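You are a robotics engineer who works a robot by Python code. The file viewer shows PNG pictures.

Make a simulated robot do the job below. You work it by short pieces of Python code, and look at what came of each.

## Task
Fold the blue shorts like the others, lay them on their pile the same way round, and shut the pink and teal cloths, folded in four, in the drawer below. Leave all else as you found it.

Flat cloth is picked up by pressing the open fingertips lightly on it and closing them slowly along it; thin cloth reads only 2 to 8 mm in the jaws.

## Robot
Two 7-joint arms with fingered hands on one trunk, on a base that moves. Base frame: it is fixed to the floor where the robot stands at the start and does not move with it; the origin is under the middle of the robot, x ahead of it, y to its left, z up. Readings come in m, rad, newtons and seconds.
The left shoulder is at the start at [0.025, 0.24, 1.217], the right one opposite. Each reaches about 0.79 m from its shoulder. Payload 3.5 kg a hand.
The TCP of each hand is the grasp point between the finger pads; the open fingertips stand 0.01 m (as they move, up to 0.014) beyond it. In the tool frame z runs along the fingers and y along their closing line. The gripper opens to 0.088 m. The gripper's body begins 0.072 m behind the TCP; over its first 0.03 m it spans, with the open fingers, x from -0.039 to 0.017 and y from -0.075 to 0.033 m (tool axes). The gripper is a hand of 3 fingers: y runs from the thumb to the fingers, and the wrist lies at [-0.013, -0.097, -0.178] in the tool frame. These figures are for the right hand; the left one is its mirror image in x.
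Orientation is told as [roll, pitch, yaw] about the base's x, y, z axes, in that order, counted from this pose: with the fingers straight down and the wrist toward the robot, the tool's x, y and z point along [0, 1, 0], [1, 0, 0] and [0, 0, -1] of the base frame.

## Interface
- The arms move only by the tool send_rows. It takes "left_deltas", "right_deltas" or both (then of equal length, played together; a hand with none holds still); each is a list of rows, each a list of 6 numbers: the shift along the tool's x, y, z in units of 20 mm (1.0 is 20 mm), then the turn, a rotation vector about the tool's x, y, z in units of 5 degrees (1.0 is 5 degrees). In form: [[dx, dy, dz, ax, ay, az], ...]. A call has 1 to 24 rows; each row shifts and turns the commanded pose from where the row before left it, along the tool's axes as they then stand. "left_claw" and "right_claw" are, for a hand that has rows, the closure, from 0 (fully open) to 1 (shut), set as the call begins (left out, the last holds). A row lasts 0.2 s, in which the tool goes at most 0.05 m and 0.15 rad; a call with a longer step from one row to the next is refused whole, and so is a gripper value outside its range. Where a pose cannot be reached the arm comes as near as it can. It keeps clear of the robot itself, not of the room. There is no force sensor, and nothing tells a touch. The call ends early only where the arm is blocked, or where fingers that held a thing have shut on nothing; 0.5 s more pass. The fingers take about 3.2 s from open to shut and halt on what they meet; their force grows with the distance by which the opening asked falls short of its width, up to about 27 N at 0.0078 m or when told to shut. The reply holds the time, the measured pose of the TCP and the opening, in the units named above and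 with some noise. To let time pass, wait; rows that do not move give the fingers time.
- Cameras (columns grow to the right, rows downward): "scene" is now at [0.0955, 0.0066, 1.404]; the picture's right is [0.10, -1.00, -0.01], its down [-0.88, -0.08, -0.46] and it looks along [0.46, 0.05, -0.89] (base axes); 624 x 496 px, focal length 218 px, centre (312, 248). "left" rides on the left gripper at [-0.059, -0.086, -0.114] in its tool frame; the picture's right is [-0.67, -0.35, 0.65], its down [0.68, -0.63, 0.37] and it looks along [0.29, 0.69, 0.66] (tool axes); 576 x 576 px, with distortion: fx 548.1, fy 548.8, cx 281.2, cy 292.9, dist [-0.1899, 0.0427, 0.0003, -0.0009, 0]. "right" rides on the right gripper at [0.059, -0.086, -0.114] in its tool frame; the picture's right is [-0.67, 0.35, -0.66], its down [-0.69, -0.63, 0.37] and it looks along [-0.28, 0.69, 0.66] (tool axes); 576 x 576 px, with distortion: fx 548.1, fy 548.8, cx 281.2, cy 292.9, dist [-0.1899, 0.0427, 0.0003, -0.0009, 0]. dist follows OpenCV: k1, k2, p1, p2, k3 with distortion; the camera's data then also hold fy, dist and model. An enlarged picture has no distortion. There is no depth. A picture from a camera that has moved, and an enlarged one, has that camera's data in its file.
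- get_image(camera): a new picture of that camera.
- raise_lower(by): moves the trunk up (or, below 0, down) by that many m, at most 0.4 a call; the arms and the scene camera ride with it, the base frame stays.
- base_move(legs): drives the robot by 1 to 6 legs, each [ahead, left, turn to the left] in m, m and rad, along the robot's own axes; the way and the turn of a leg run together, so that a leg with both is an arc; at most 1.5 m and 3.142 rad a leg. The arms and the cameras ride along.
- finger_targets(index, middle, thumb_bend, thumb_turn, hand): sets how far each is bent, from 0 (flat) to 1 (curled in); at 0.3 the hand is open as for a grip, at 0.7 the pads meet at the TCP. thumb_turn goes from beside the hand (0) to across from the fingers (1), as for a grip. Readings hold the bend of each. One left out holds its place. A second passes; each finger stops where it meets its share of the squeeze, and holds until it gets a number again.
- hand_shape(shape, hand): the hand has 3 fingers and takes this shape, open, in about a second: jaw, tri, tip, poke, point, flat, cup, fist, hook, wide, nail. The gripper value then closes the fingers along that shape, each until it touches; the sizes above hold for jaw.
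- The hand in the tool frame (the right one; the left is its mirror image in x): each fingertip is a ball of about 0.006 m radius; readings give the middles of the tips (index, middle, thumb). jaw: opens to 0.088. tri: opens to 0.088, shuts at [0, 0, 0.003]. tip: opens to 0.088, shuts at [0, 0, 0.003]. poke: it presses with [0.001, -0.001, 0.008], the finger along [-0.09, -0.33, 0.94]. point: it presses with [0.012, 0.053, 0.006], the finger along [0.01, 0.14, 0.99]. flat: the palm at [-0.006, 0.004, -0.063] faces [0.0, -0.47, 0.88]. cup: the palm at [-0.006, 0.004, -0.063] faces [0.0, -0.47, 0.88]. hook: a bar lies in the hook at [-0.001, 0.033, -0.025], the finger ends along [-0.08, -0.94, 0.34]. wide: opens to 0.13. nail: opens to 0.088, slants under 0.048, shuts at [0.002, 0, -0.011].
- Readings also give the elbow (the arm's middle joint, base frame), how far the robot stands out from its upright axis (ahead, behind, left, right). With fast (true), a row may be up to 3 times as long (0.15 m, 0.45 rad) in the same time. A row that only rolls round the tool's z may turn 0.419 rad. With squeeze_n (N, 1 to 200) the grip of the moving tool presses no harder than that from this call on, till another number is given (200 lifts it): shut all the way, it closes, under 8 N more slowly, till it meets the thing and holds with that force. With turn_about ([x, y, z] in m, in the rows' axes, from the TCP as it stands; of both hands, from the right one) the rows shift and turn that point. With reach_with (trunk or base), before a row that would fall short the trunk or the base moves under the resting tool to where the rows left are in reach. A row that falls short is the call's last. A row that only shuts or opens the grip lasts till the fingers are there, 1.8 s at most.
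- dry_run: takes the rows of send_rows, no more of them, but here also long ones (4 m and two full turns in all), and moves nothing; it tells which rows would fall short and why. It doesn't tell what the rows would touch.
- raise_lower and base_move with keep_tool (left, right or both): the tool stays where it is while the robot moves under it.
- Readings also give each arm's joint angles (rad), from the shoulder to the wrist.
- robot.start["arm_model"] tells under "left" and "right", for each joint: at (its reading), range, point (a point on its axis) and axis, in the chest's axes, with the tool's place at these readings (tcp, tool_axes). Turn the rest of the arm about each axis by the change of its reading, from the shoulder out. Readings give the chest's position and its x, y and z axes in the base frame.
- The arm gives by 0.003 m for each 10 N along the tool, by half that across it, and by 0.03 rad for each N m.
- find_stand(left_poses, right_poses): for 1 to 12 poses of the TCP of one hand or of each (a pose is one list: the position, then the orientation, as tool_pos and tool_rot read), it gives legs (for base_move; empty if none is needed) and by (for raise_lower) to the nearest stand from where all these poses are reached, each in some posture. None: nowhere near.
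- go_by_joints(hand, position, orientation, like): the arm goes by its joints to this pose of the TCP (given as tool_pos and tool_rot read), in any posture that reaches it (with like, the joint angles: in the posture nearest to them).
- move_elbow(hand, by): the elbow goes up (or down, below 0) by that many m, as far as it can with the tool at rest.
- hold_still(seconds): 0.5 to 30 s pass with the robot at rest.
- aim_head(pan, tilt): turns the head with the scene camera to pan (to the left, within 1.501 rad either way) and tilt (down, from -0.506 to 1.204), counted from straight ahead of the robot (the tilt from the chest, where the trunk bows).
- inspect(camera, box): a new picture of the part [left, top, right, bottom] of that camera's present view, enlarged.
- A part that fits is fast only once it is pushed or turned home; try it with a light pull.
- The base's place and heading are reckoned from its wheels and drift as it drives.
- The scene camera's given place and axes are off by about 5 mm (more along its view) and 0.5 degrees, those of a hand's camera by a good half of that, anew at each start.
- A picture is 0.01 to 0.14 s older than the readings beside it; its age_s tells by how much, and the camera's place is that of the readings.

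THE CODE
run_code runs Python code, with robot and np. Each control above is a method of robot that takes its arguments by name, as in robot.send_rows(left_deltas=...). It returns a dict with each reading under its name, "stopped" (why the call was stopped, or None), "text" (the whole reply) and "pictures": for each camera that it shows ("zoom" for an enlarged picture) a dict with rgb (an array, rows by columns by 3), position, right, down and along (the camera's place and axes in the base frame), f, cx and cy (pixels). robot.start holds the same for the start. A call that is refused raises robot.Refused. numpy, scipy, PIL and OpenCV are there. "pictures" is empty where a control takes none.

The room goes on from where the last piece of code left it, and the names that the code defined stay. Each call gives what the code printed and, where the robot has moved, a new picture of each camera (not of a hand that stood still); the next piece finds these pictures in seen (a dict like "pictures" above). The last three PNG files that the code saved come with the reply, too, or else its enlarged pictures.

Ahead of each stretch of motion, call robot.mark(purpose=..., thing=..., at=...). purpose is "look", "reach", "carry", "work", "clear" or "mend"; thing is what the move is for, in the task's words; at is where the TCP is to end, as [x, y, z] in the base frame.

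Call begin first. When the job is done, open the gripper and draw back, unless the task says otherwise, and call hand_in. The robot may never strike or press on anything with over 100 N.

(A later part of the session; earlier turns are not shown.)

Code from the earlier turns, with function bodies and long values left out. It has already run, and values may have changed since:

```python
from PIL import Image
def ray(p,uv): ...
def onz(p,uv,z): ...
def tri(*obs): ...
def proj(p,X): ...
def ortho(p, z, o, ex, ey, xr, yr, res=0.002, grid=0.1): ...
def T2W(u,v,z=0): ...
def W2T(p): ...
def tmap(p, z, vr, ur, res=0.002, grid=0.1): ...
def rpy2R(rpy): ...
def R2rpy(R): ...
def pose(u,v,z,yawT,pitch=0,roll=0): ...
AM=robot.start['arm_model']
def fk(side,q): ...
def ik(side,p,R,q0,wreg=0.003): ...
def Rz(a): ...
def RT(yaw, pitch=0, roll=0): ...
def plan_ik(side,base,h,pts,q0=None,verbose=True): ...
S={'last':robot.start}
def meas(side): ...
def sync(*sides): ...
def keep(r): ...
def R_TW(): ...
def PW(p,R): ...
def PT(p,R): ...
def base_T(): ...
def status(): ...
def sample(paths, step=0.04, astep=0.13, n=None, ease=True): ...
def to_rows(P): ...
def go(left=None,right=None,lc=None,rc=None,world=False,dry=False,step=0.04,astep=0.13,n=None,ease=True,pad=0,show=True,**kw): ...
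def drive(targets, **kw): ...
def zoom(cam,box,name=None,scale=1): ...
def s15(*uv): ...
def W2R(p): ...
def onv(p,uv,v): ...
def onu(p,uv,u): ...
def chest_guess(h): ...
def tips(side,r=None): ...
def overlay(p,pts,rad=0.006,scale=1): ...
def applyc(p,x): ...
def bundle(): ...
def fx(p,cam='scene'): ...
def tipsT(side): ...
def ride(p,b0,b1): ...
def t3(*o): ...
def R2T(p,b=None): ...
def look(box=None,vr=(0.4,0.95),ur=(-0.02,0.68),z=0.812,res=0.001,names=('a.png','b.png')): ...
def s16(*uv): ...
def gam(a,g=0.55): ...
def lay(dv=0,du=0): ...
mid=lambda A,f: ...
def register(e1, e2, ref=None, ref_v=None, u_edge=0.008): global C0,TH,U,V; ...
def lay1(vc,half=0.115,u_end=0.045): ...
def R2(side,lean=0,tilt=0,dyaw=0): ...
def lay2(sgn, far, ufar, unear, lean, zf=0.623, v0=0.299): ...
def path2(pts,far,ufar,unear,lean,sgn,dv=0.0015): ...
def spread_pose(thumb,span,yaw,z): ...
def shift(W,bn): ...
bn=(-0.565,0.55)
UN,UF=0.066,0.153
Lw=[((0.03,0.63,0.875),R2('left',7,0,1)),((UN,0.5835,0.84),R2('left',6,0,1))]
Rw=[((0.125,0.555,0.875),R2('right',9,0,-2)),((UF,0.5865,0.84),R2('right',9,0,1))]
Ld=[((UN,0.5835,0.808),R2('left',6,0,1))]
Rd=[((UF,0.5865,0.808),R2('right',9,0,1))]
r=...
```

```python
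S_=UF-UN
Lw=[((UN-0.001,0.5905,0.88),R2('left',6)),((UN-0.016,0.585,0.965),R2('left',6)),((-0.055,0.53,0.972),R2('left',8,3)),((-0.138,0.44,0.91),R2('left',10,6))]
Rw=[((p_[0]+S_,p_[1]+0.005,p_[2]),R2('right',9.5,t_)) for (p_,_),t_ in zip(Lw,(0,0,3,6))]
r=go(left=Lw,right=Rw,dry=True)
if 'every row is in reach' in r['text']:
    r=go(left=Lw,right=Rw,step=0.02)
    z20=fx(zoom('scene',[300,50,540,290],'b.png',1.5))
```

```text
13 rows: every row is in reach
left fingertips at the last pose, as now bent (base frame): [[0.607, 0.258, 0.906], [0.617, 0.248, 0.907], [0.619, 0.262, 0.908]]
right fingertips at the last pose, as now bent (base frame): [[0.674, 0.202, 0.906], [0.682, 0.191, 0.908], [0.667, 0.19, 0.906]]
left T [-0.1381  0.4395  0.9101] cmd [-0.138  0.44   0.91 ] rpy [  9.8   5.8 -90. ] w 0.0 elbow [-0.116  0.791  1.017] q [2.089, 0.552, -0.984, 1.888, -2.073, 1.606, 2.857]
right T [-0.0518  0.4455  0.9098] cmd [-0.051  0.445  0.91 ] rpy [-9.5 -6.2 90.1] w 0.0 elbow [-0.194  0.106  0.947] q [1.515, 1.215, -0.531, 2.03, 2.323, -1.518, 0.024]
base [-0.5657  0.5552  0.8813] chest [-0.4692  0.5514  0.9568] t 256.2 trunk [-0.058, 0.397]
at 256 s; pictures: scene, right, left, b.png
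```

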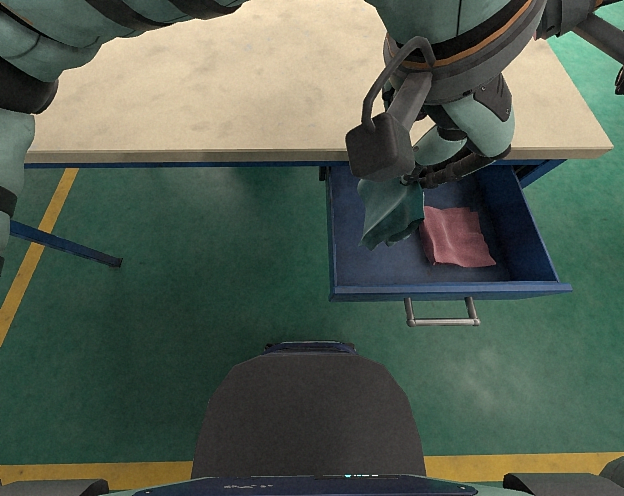

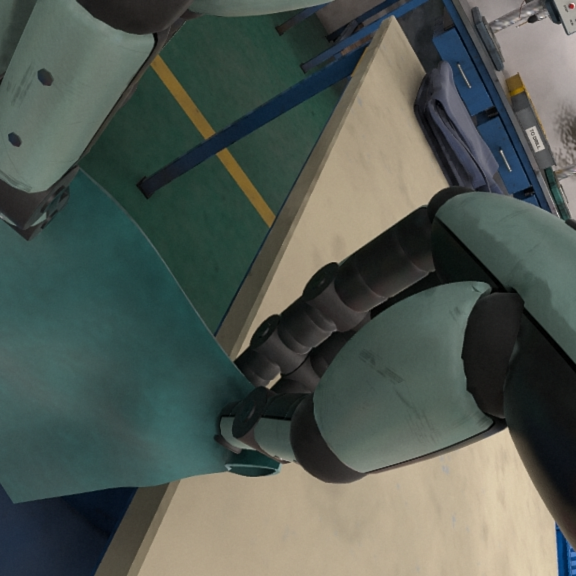

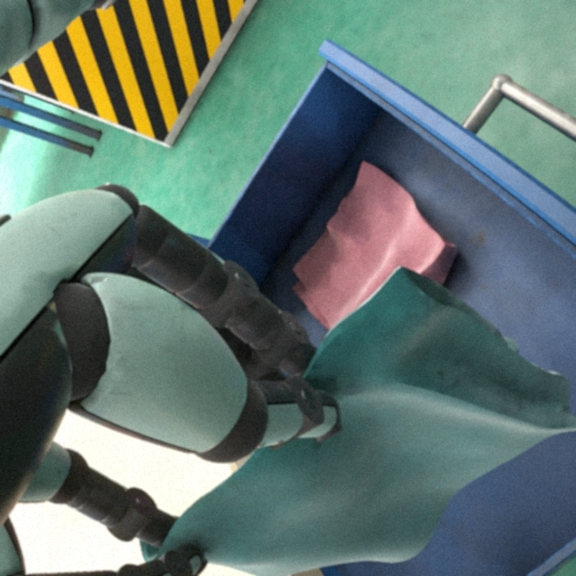

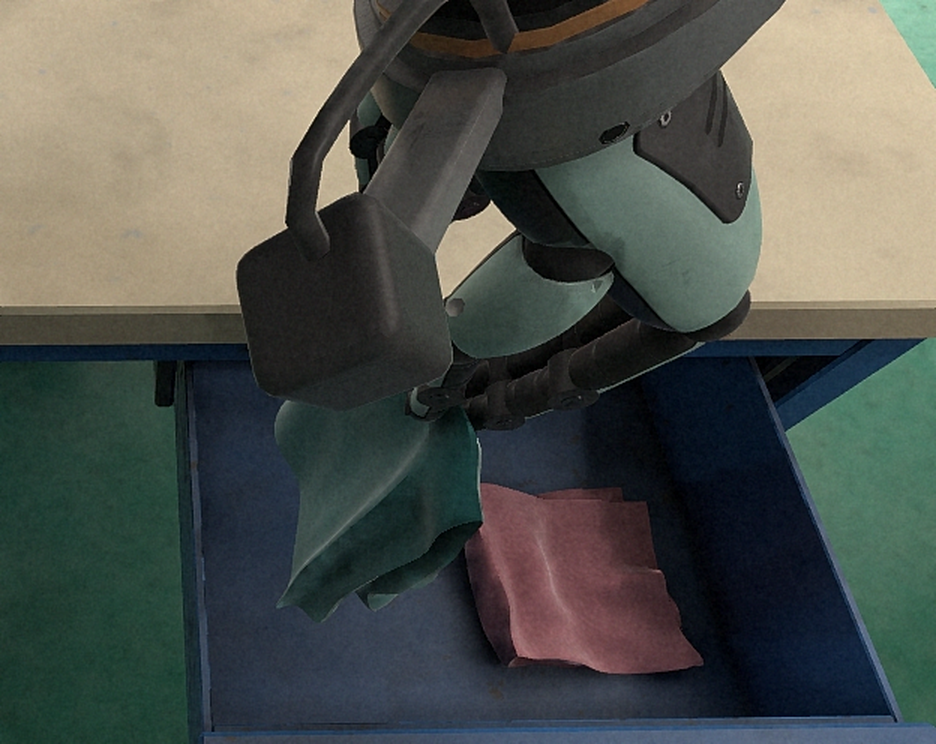

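```python
pts=[(0.442,0.85,7),(0.452,0.80,8),(0.472,0.772,10),(0.456,0.742,13),(0.40,0.687,18),(0.355,0.651,21),(0.334,0.636,22)]
UFd,UNd=-0.049,-0.138
Lw,Rw=path2(pts,'right',UFd,UNd,10,-1,dv=0.0025)
r=go(left=Lw,right=Rw,dry=True)
plan_ik('right',base_T(),-0.258,Rw[2::2],np.array(S['last']['right_joint angles']))
if 'every row is in reach' in r['text']:
    robot.mark(purpose='carry',thing='teal cloth',at=[float(x) for x in T2W(*Rw[-1][0])])
    r=go(left=Lw,right=Rw,step=0.015)
    Z18=look([310,140,520,310],vr=(0.05,0.55),ur=(-0.25,0.1),z=0.626)
    for n in 'ab':Image.fromarray(gam(np.array(Image.open(n+'.png')),0.7)).save(n+'.png')
```

```text
10 rows: every row is in reach
left fingertips at the last pose, as now bent (base frame): [[0.527, 0.187, 0.631], [0.537, 0.177, 0.632], [0.539, 0.19, 0.637]]
right fingertips at the last pose, as now bent (base frame): [[0.596, 0.129, 0.633], [0.604, 0.117, 0.634], [0.59, 0.117, 0.629]]
right [-0.049   0.4745  0.772 ] err 0.0001 q [ 1.12  1.04 -0.57  2.06  1.92 -1.27 -0.19] sh [-0.42  0.32  0.95] elb [-0.22  0.12  0.85] wr [-0.07  0.35  0.93]
right [-0.049   0.4025  0.687 ] err 0.0001 q [ 0.69  1.01 -0.33  1.93  2.06 -1.2  -0.71] sh [-0.43  0.32  0.94] elb [-0.3   0.09  0.79] wr [-0.07  0.26  0.83]
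right [-0.049   0.3365  0.636 ] err 0.0000 q [ 0.53  0.96 -0.2   1.72  2.26 -1.32 -1.03] sh [-0.43  0.32  0.94] elb [-0.34  0.09  0.77] wr [-0.07  0.18  0.76]
left T [-0.138   0.332   0.6367] cmd [-0.138   0.3315  0.636 ] rpy [ 10.  22. -90.] w 0.0 elbow [-0.159  0.639  0.89 ] q [1.859, -0.056, -1.445, 1.232, -2.33, 1.381, 2.819]
right T [-0.0499  0.338   0.6369] cmd [-0.049   0.3365  0.636 ] rpy [-10.2 -22.2  89.9] w 0.0 elbow [-0.338  0.074  0.779] q [0.538, 1.031, -0.243, 1.784, 2.272, -1.213, -1.059]
base [-0.5657  0.5552  0.8813] chest [-0.471   0.5506  0.958 ] t 264.3 trunk [-0.058, 0.397]
at 264 s; pictures: scene, right, left, a.png, b.png
```

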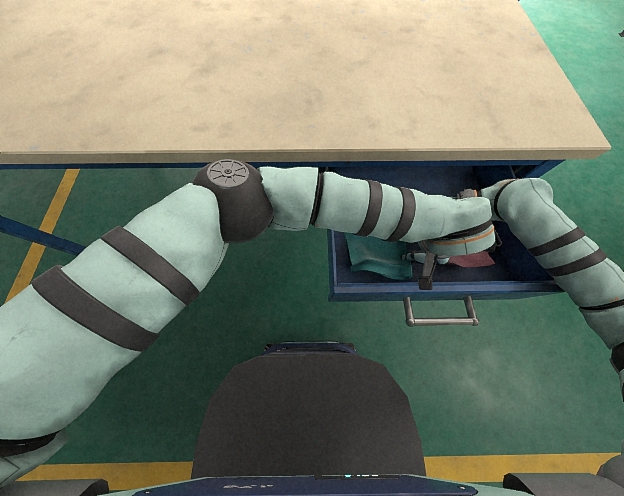

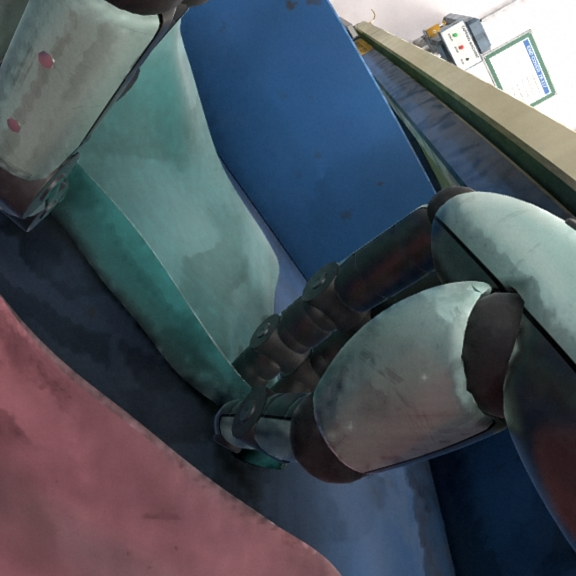

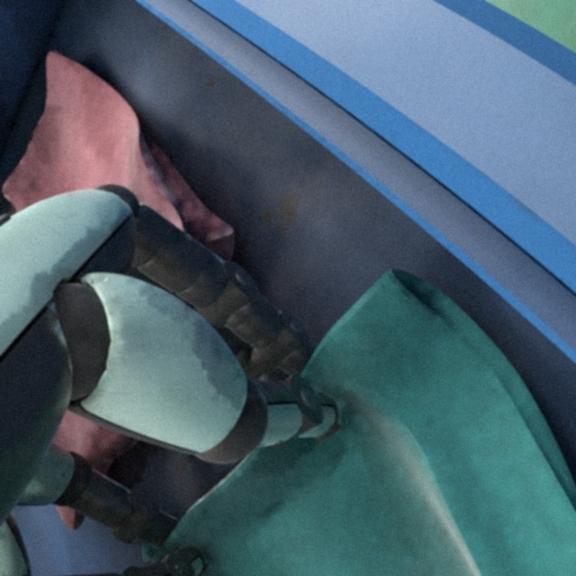

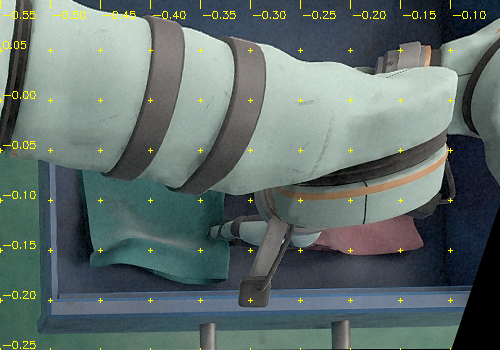

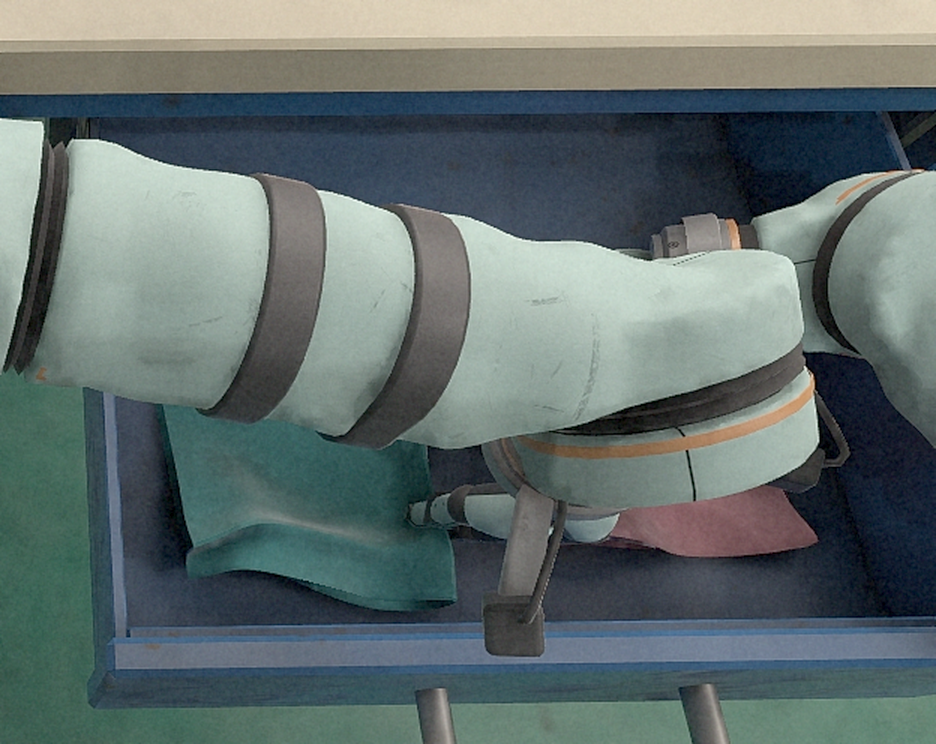

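```python
robot.mark(purpose='clear',thing='teal cloth',at=[float(x) for x in T2W(-0.12,0.2,0.80)])
Lw,Rw=path2([(0.333,0.640,22)],'right',UFd,UNd,10,-1,dv=0.0025)
r=go(left=Lw,right=Rw,n=3,pad=2,ease=False,lc=0.75,rc=0.75,show=False)
Lw,Rw=path2([(0.321,0.647,21),(0.315,0.68,17)],'right',UFd,UNd,10,-1,dv=0.0025)
Lw+=[((-0.135,0.42,0.78),R2('left',8,5)),((-0.12,0.58,0.82),R2('left',5,0,10))];Rw+=[((-0.07,0.29,0.77),R2('right',8,8)),((-0.11,0.23,0.80),R2('right',5,3,-10))]
r=go(left=Lw,right=Rw,step=0.022)
Z18=look([310,140,520,310],vr=(0.05,0.55),ur=(-0.25,0.1),z=0.63)
for n in 'ab':Image.fromarray(gam(np.array(Image.open(n+'.png')),0.7)).save(n+'.png')
```

```text
left T [-0.1211  0.5806  0.8205] cmd [-0.12  0.58  0.82] rpy [  4.8  -0.7 -80. ] w 0.022 elbow [-0.164  0.953  0.915] q [1.562, 0.984, -0.812, 2.29, -2.14, 1.466, 2.904]
right T [-0.1104  0.2306  0.799 ] cmd [-0.11  0.23  0.8 ] rpy [-4.2 -3.9 80.1] w 0.022 elbow [-0.396  0.012  0.938] q [0.075, 1.553, 0.466, 2.047, 2.541, -1.419, -0.581]
base [-0.5657  0.5552  0.8813] chest [-0.4702  0.5516  0.9566] t 269.7 trunk [-0.058, 0.397]
at 270 s; pictures: scene, right, left, a.png, b.png
```

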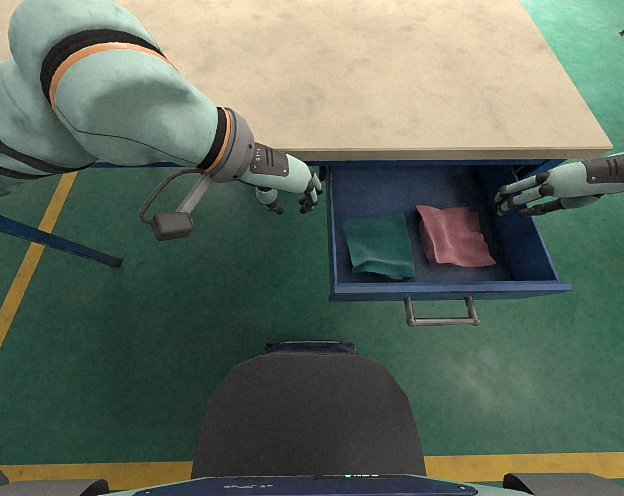

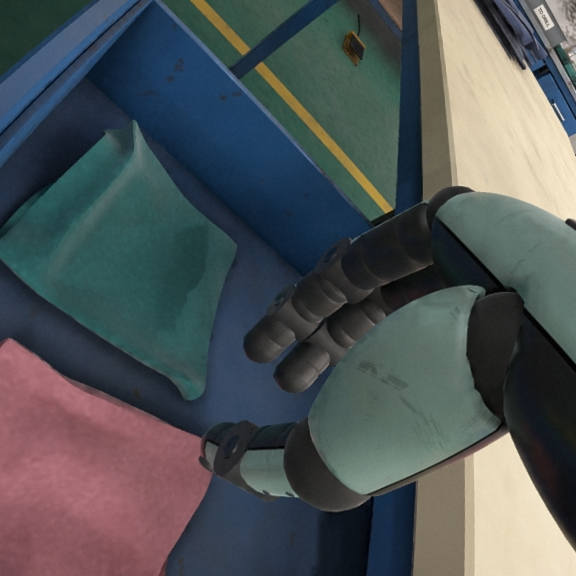

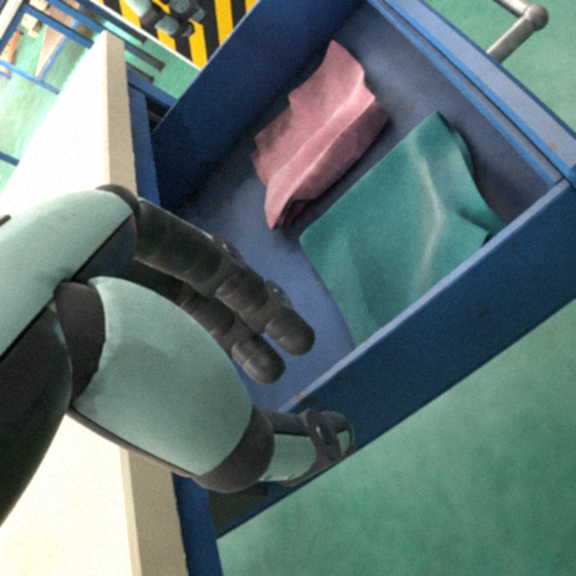

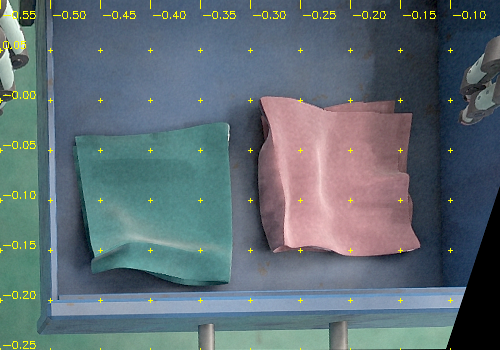

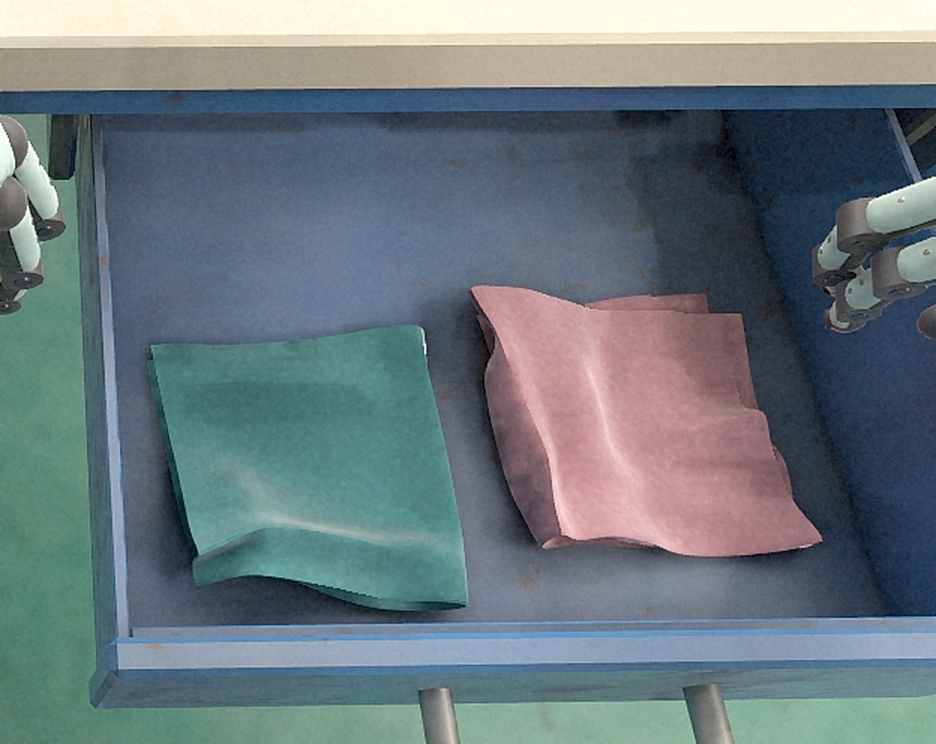

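```python
status()
r=robot.get_image(camera="scene")
from PIL import Image
Image.fromarray(r['pictures']['scene']['rgb']).resize((1248,992),Image.LANCZOS).save('a.png')
```

```text
left T [-0.1211  0.5806  0.8205] cmd [-0.12  0.58  0.82] rpy [  4.8  -0.7 -80. ] w 0.022 elbow [-0.164  0.953  0.915] q [1.562, 0.984, -0.812, 2.29, -2.14, 1.466, 2.904]
right T [-0.1104  0.2306  0.799 ] cmd [-0.11  0.23  0.8 ] rpy [-4.2 -3.9 80.1] w 0.022 elbow [-0.396  0.012  0.938] q [0.075, 1.553, 0.466, 2.047, 2.541, -1.419, -0.581]
base [-0.5657  0.5552  0.8813] chest [-0.4702  0.5516  0.9566] t 269.7 trunk [-0.058, 0.397]
at 270 s; pictures: a.png
```

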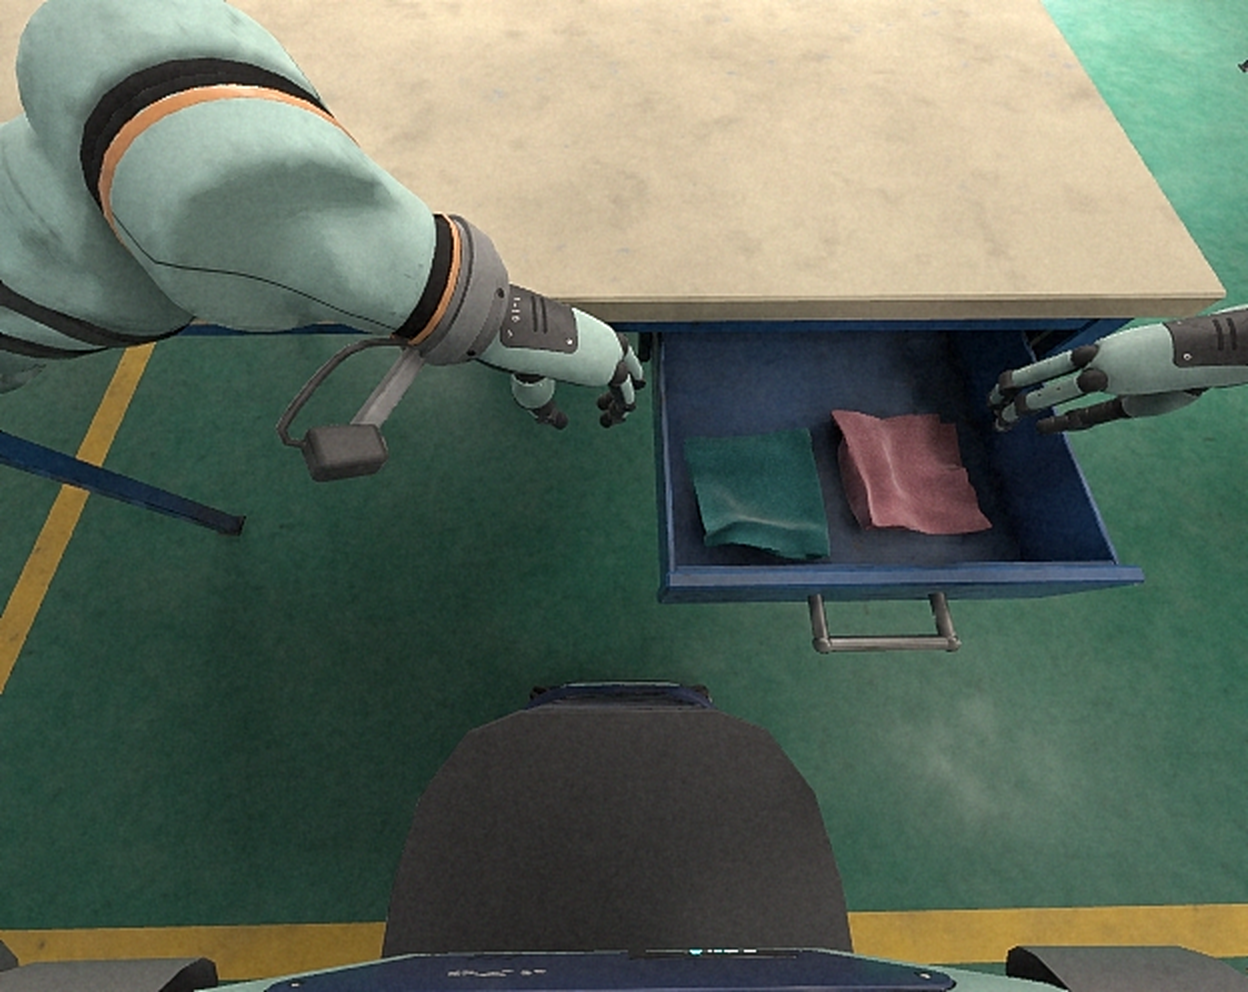

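```python
z=zoom('scene',[325,190,520,300],'a.png',1)
r=robot.get_image(camera="right")
Image.fromarray(r['pictures']['right']['rgb']).save('b.png')
r=robot.get_image(camera="left")
Image.fromarray(r['pictures']['left']['rgb']).save('c.png')
```

```text
at 270 s; pictures: a.png, b.png, c.png
```

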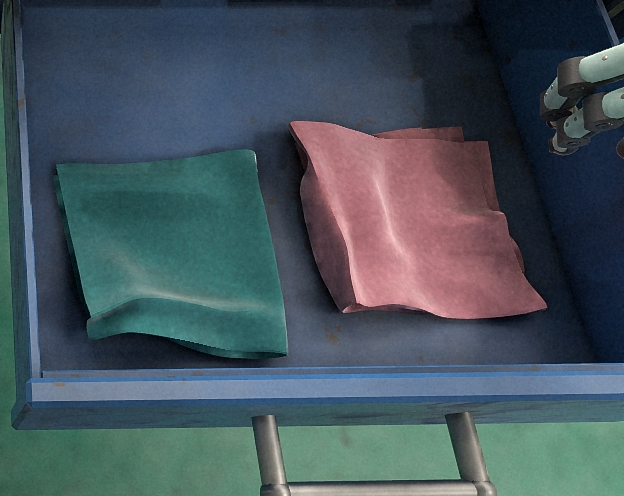

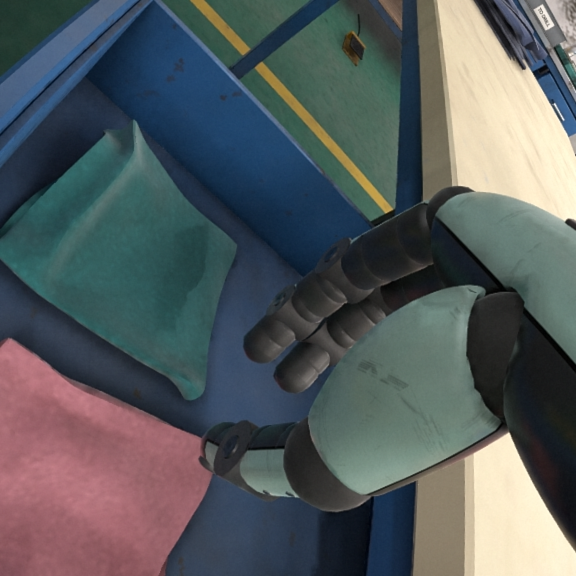

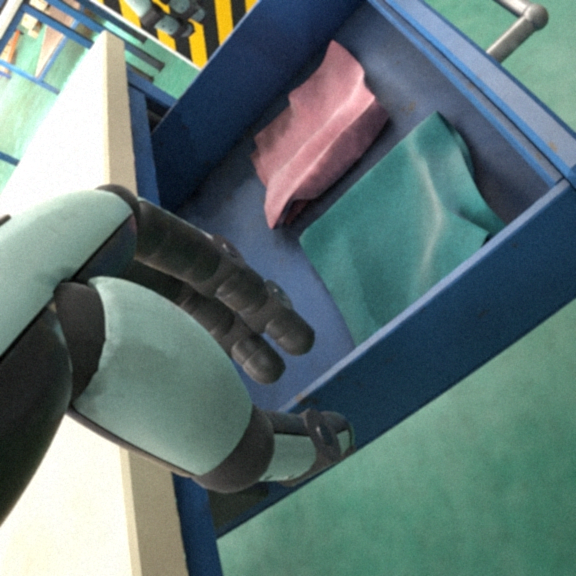

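```python
pz=fx(z,'scene')
pr=robot.get_image(camera="right")['pictures']['right']
pl=robot.get_image(camera="left")['pictures']['left']
```

```text
at 270 s; pictures: none, as the robot has not moved
```

```python
print('teal FL top',t3((pz,(88,321)),(pr,(135,121)),(pl,(489,233))))
print('teal FR',t3((pz,(286,353)),(pl,(437,112))))
print('teal BR',t3((pz,(255,151)),(pr,(197,398)),(pl,(300,238))))
print('teal BL',t3((pz,(56,164)),(pr,(237,246))))
print('pink BL',t3((pz,(291,122)),(pl,(271,227))))
print('pink FL',t3((pz,(356,305)),(pl,(375,95))))
print('pink FR',t3((pz,(547,308)),(pl,(333,41))))
ps=fx(robot.get_image(camera='scene')['pictures']['scene'])
for uv in [(411,323),(477,322)]: print('bar',W2T(onz(ps,uv,0.668)) if False else onz(ps,uv,0.668))
print(AM['right']['range'] if 'range' in AM['right'] else AM['right'])
```

```text
teal FL top (array([-0.1638,  0.4605,  0.6559]), array([0.0035, 0.0008, 0.0031]))
teal FR (array([-0.1808,  0.3233,  0.6339]), array([0.0015, 0.0015]))
teal BR (array([-0.027 ,  0.3233,  0.6349]), array([0.0006, 0.0028, 0.0022]))
teal BL (array([-0.0328,  0.4736,  0.6219]), array([0.0007, 0.0007]))
pink BL (array([-0.008 ,  0.2987,  0.6477]), array([0.0003, 0.0003]))
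pink FL (array([-0.153 ,  0.2822,  0.6566]), array([0.0013, 0.0013]))
pink FR (array([-0.1472,  0.134 ,  0.6349]), array([0.0019, 0.0019]))
bar [0.4604 0.3071 0.668 ]
bar [0.3677 0.2209 0.668 ]
[[-1.15192, 2.96706], [-0.40143, 2.56563], [-2.56563, 2.56563], [0.03491, 2.51327], [-2.86234, 2.86234], [-2.86234, 2.86234], [-3.00197, 3.00197]]
at 270 s; pictures: none, as the robot has not moved
```

```python
for uv in [(411,323),(477,322)]: print('bar',W2T(onz(ps,uv,0.668)))
for h in (-0.3,-0.25,-0.2,-0.15,-0.1,-0.075,0): print(h,chest_guess(h)[0])
q0=np.array([0.075, 1.553, 0.466, 2.047, 2.541, -1.419, -0.581])
for h in (-0.25,-0.15,-0.075):
  for pit in (-50,):
    print('h',h,'pitch',pit)
    plan_ik('right',base_T(),h,[((-0.11,0.23,0.80+h+0.25),RT(80)),((-0.2,0.2,0.85),RT(50,-20)),((-0.26,0.18,0.76),RT(20,-40)),((-0.26,0.18,0.67),RT(10,pit)),((-0.12,0.18,0.67),RT(5,pit)),((0.02,0.18,0.67),RT(0,pit))],q0)
```

```text
bar [-0.277   0.3607  0.668 ]
bar [-0.2746  0.2341  0.668 ]
-0.3 [0.1015 0.     0.917 ]
-0.25 [0.0832 0.     0.967 ]
-0.2 [0.065 0.    1.017]
-0.15 [0.0467 0.     1.067 ]
-0.1 [0.0285 0.     1.117 ]
-0.075 [0.0194 0.     1.142 ]
0 [-0.008  0.     1.217]
h -0.25 pitch -50
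right [-0.11  0.23  0.8 ] err 0.0001 q [ 0.26  1.63  0.18  1.97  2.57 -1.43 -0.57] sh [-0.44  0.32  0.95] elb [-0.38  0.02  0.97] wr [-0.11  0.13  0.98]
right [-0.2   0.2   0.85] err 0.0001 q [-0.32  1.    1.06  2.31  2.48 -1.47 -0.18] sh [-0.45  0.32  0.96] elb [-0.54  0.05  0.85] wr [-0.29  0.08  0.98]
right [-0.26  0.18  0.76] err 0.0001 q [-0.37  0.07  1.05  2.47  2.22 -1.37 -0.55] sh [-0.45  0.32  0.96] elb [-0.64  0.27  0.73] wr [-0.43  0.1   0.83]
right [-0.26  0.18  0.67] err 0.0000 q [-0.23 -0.3   1.02  2.24  2.25 -1.42 -1.01] sh [-0.45  0.32  0.96] elb [-0.6   0.38  0.7 ] wr [-0.45  0.13  0.71]
right [-0.12  0.18  0.67] err 0.0001 q [ 0.17 -0.27  0.96  2.2   1.7  -1.23 -0.88] sh [-0.44  0.32  0.95] elb [-0.49  0.38  0.66] wr [-0.32  0.15  0.71]
right [0.02 0.18 0.67] err 0.0000 q [ 0.56 -0.2   0.94  1.93  1.28 -1.04 -0.89] sh [-0.43  0.32  0.95] elb [-0.37  0.37  0.66] wr [-0.18  0.17  0.71]
h -0.15 pitch -50
right [-0.11  0.23  0.9 ] err 0.0001 q [ 0.53  1.43 -0.08  1.86  2.49 -1.65 -0.42] sh [-0.47  0.32  1.06] elb [-0.38  0.03  1.02] wr [-0.11  0.13  1.08]
right [-0.2   0.2   0.85] err 0.0001 q [-0.22  0.83  0.66  2.2   2.19 -1.47 -0.35] sh [-0.48  0.32  1.06] elb [-0.56  0.08  0.88] wr [-0.29  0.08  0.98]
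right [-0.26  0.18  0.76] err 0.0001 q [-0.4   0.02  0.77  2.21  2.06 -1.29 -0.88] sh [-0.48  0.32  1.06] elb [-0.65  0.29  0.81] wr [-0.43  0.1   0.83]
right [-0.26  0.18  0.67] err 0.0001 q [-0.26 -0.23  0.86  1.86  2.23 -1.34 -1.37] sh [-0.48  0.32  1.06] elb [-0.61  0.36  0.79] wr [-0.45  0.13  0.71]
right [-0.12  0.18  0.67] err 0.0000 q [ 0.08 -0.2   0.83  1.77  1.84 -1.05 -1.34] sh [-0.48  0.32  1.06] elb [-0.51  0.36  0.76] wr [-0.32  0.15  0.71]
right [0.02 0.18 0.67] err 0.0000 q [ 0.43 -0.1   0.84  1.45  1.61 -0.78 -1.44] sh [-0.47  0.32  1.06] elb [-0.4   0.34  0.76] wr [-0.18  0.17  0.71]
h -0.075 pitch -50
right [-0.11   0.23   0.975] err 0.0001 q [ 0.61  1.31 -0.19  1.75  2.46 -1.75 -0.38] sh [-0.49  0.32  1.14] elb [-0.38  0.04  1.08] wr [-0.11  0.13  1.15]
right [-0.2   0.2   0.85] err 0.0001 q [-0.21  0.73  0.43  2.02  2.04 -1.41 -0.55] sh [-0.51  0.32  1.14] elb [-0.57  0.1   0.93] wr [-0.29  0.08  0.98]
right [-0.26  0.18  0.76] err 0.0001 q [-0.4   0.05  0.63  1.94  2.04 -1.2  -1.15] sh [-0.51  0.32  1.14] elb [-0.65  0.29  0.87] wr [-0.43  0.1   0.83]
right [-0.26  0.18  0.67] err 0.0001 q [-0.23 -0.14  0.79  1.5   2.3  -1.32 -1.64] sh [-0.51  0.32  1.14] elb [-0.6   0.34  0.85] wr [-0.45  0.13  0.71]
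right [-0.12  0.18  0.67] err 0.0000 q [ 0.08 -0.1   0.79  1.35  2.06 -1.01 -1.71] sh [-0.5   0.32  1.14] elb [-0.51  0.33  0.83] wr [-0.32  0.15  0.71]
right [0.02 0.18 0.67] err 0.0001 q [ 0.48  0.02  0.88  0.92  2.04 -0.81 -1.99] sh [-0.49  0.32  1.14] elb [-0.39  0.3   0.86] wr [-0.18  0.17  0.71]
at 270 s; pictures: none, as the robot has not moved
```

```python
for yaw,pit in ((30,-50),(20,-55),(35,-60),(10,-50)):
    Rp=RT(yaw,pit)
    W=[((-0.21,0.19,0.80),RT(65,-15)),((-0.285,0.165,0.755),RT((65+yaw)/2,-35)),((-0.275,0.175,0.675),Rp),((0.02,0.175,0.675),Rp)]
    print(yaw,pit)
    r=go(right=W,dry=True)
```

```text
30 -50
20 rows: every row is in reach
right fingertips at the last pose, as now bent (base frame): [[0.535, -0.036, 0.685], [0.53, -0.049, 0.685], [0.512, -0.034, 0.658]]
20 -55
22 rows: every row is in reach
right fingertips at the last pose, as now bent (base frame): [[0.533, -0.038, 0.686], [0.527, -0.05, 0.686], [0.513, -0.033, 0.658]]
35 -60
21 rows: every row is in reach
right fingertips at the last pose, as now bent (base frame): [[0.532, -0.035, 0.688], [0.529, -0.048, 0.688], [0.514, -0.035, 0.657]]
10 -50
23 rows: every row is in reach
right fingertips at the last pose, as now bent (base frame): [[0.534, -0.041, 0.685], [0.525, -0.053, 0.685], [0.513, -0.032, 0.659]]
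at 270 s; pictures: scene
```

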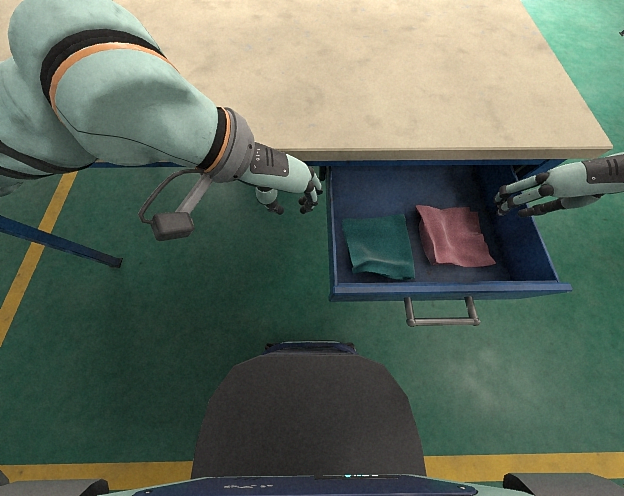

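```python
Rp=RT(20,-55)
robot.mark(purpose="reach",thing="drawer",at=[float(x) for x in T2W(-0.262,0.18,0.65)])
r=keep(robot.hand_shape(shape="fist",hand="right"))
r=go(right=[((-0.21,0.19,0.80),RT(65,-15)),((-0.285,0.17,0.745),RT(42,-37)),((-0.28,0.175,0.675),RT(25,-52)),((-0.262,0.18,0.65),Rp)])
print(tipsT('right'))
```

```text
left T [-0.121   0.5808  0.8204] cmd [-0.12  0.58  0.82] rpy [  4.8  -0.7 -80. ] w 0.022 elbow [-0.164  0.951  0.915] q [1.564, 0.983, -0.813, 2.285, -2.138, 1.466, 2.902]
right T [-0.2622  0.1806  0.6486] cmd [-0.262  0.18   0.65 ] rpy [  0.2 -55.   19.8] w 0.0 elbow [-0.628  0.323  0.708] q [-0.339, -0.101, 0.843, 2.086, 2.538, -1.415, -1.218]
base [-0.5657  0.5552  0.8813] chest [-0.471   0.5522  0.9563] t 275.0 trunk [-0.058, 0.397]
[[-0.3025  0.1714  0.6715]
 [-0.3005  0.1578  0.672 ]
 [-0.2727  0.1949  0.6698]]
at 275 s; pictures: scene, right
```

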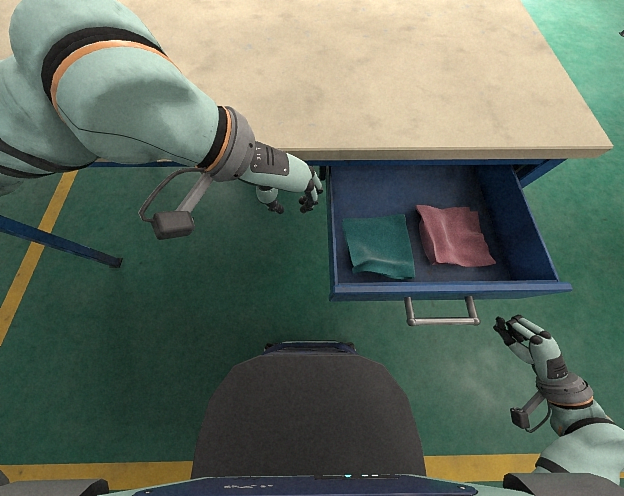

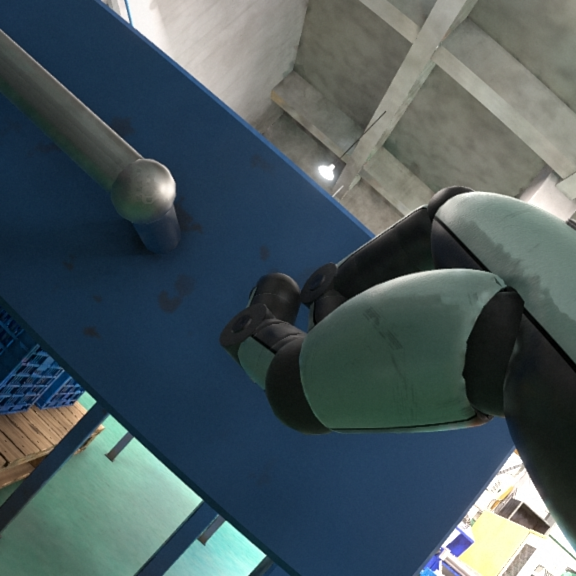

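```python
z=zoom('scene',[440,270,590,390],'a.png',1)
```

```text
at 275 s; pictures: a.png
```

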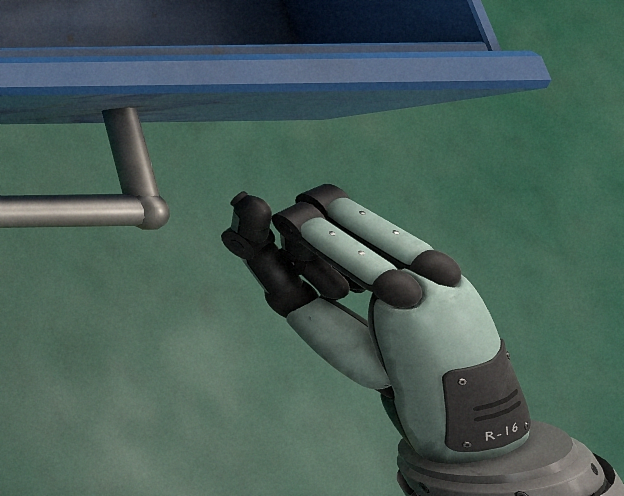

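```python
robot.mark(purpose="work",thing="drawer",at=[float(x) for x in T2W(0.02,0.18,0.65)])
r=go(right=[((0.005,0.18,0.65),Rp)],step=0.022)
print(tipsT('right'))
ps=fx(robot.get_image(camera='scene')['pictures']['scene'])
z=zoom('scene',[310,130,560,260],'a.png',2)
```

```text
left T [-0.1215  0.5808  0.8211] cmd [-0.12  0.58  0.82] rpy [  4.9  -0.7 -80.1] w 0.022 elbow [-0.164  0.951  0.916] q [1.56, 0.983, -0.815, 2.283, -2.138, 1.464, 2.901]
right T [0.001  0.1814 0.6494] cmd [0.005 0.18  0.65 ] rpy [ -0.7 -55.5  20.4] w 0.0 elbow [-0.455  0.2    0.662] q [0.211, 0.347, 0.487, 1.749, 2.068, -0.771, -1.225]
base [-0.5657  0.5552  0.8813] chest [-0.4723  0.5522  0.9575] t 278.3 trunk [-0.058, 0.397]
[[-0.0404  0.172   0.6732]
 [-0.036   0.1597  0.6714]
 [-0.0081  0.1937  0.6713]]
at 278 s; pictures: scene, right, a.png
```

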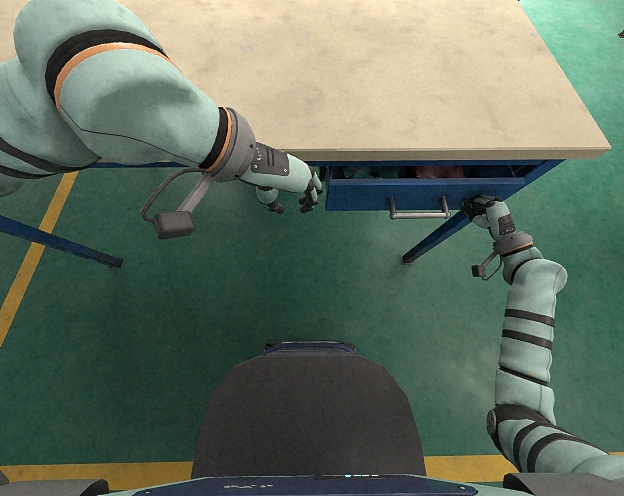

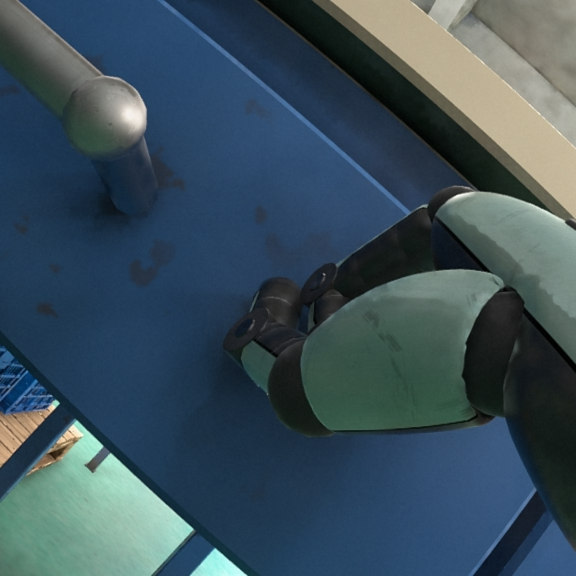

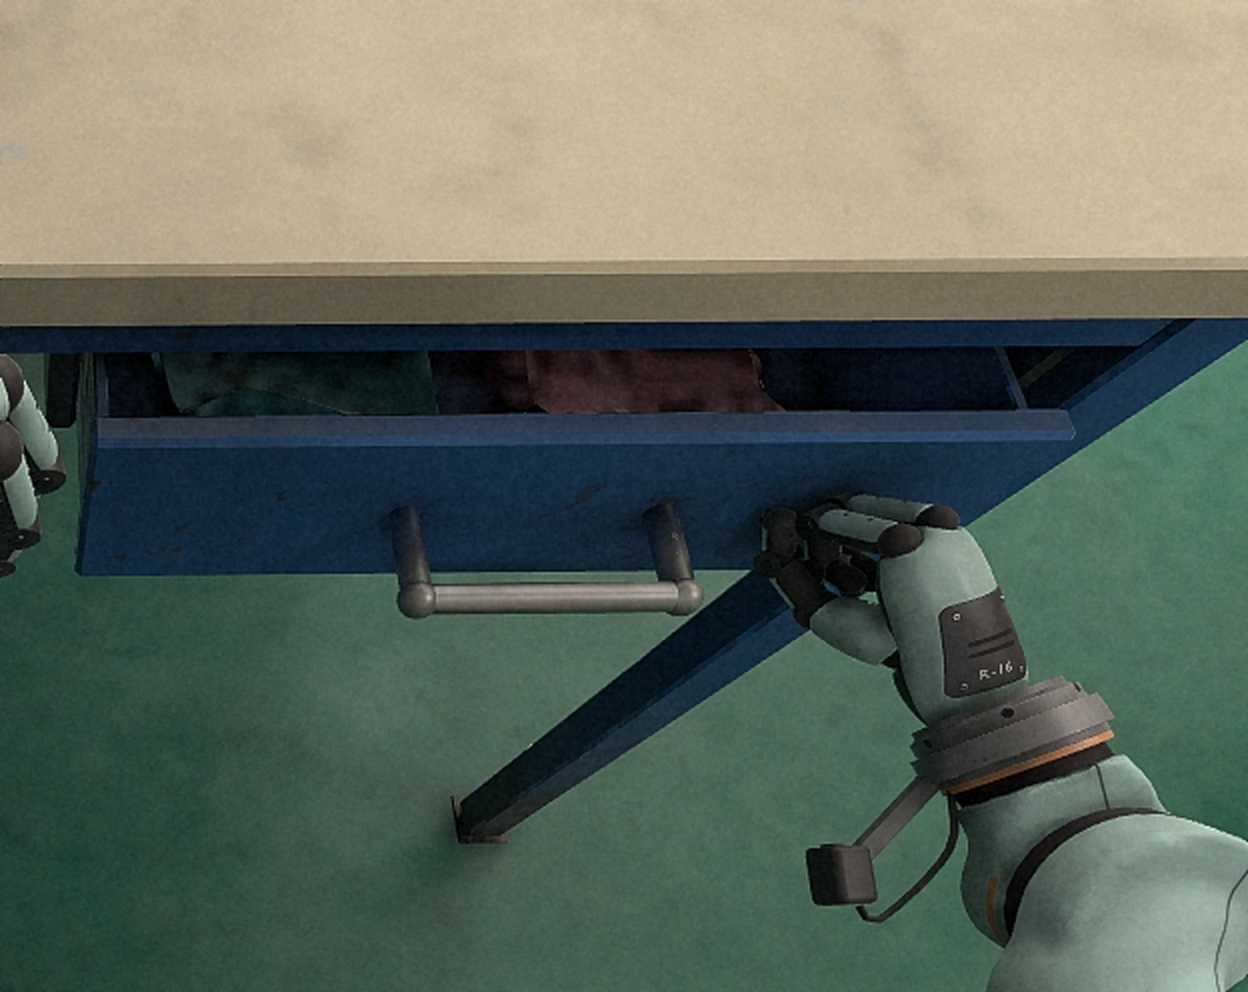

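```python
pz=fx(z)
for uv in [(416/2,599/2),(686/2,596/2)]: print('bar',W2T(onz(pz,uv,0.668)))
for uv in [(200/2,446/2),(1000/2,440/2)]: print('panel top outer',W2T(onz(pz,uv,0.716)))
for uv in [(200/2,573/2),(700/2,571/2)]: print('panel bottom outer',W2T(onz(pz,uv,0.612)))
for uv in [(200/2,264/2),(1000/2,259/2)]: print('table edge',W2T(onz(pz,uv,0.7995)))
for uv in [(200/2,352/2),(1000/2,346/2)]: print('apron bottom z=.72',W2T(onz(pz,uv,0.72)))
```

```text
bar [-0.0473  0.365   0.668 ]
bar [-0.0445  0.2409  0.668 ]
panel top outer [-0.0008  0.4693  0.716 ]
panel top outer [0.0064 0.1221 0.716 ]
panel bottom outer [-0.0022  0.4512  0.612 ]
panel bottom outer [0.0017 0.1904 0.612 ]
table edge [0.0158 0.4829 0.7995]
table edge [0.0224 0.1898 0.7995]
apron bottom z=.72 [0.0456 0.4673 0.72  ]
apron bottom z=.72 [0.0536 0.1108 0.72  ]
at 278 s; pictures: none, as the robot has not moved
```

```python
robot.mark(purpose="work",thing="drawer",at=[float(x) for x in T2W(0.032,0.18,0.65)])
r=go(right=[((0.032,0.18,0.65),Rp)],n=5)
print(tipsT('right'))
z=zoom('scene',[310,130,560,260],'a.png',2)
```

```text
left T [-0.1226  0.581   0.8218] cmd [-0.12  0.58  0.82] rpy [  5.   -0.7 -80.1] w 0.022 elbow [-0.164  0.951  0.915] q [1.56, 0.981, -0.815, 2.279, -2.138, 1.463, 2.897]
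right T [0.0225 0.1809 0.6509] cmd [0.032 0.18  0.65 ] rpy [ -1.4 -56.1  20.9] w 0.0 elbow [-0.433  0.2    0.661] q [0.281, 0.36, 0.48, 1.682, 2.056, -0.768, -1.241]
base [-0.5659  0.5553  0.8813] chest [-0.4747  0.5525  0.9577] t 279.7 trunk [-0.058, 0.397]
[[-0.0191  0.171   0.6728]
 [-0.018   0.157   0.673 ]
 [ 0.0112  0.1941  0.6717]]
at 280 s; pictures: scene, right, a.png
```

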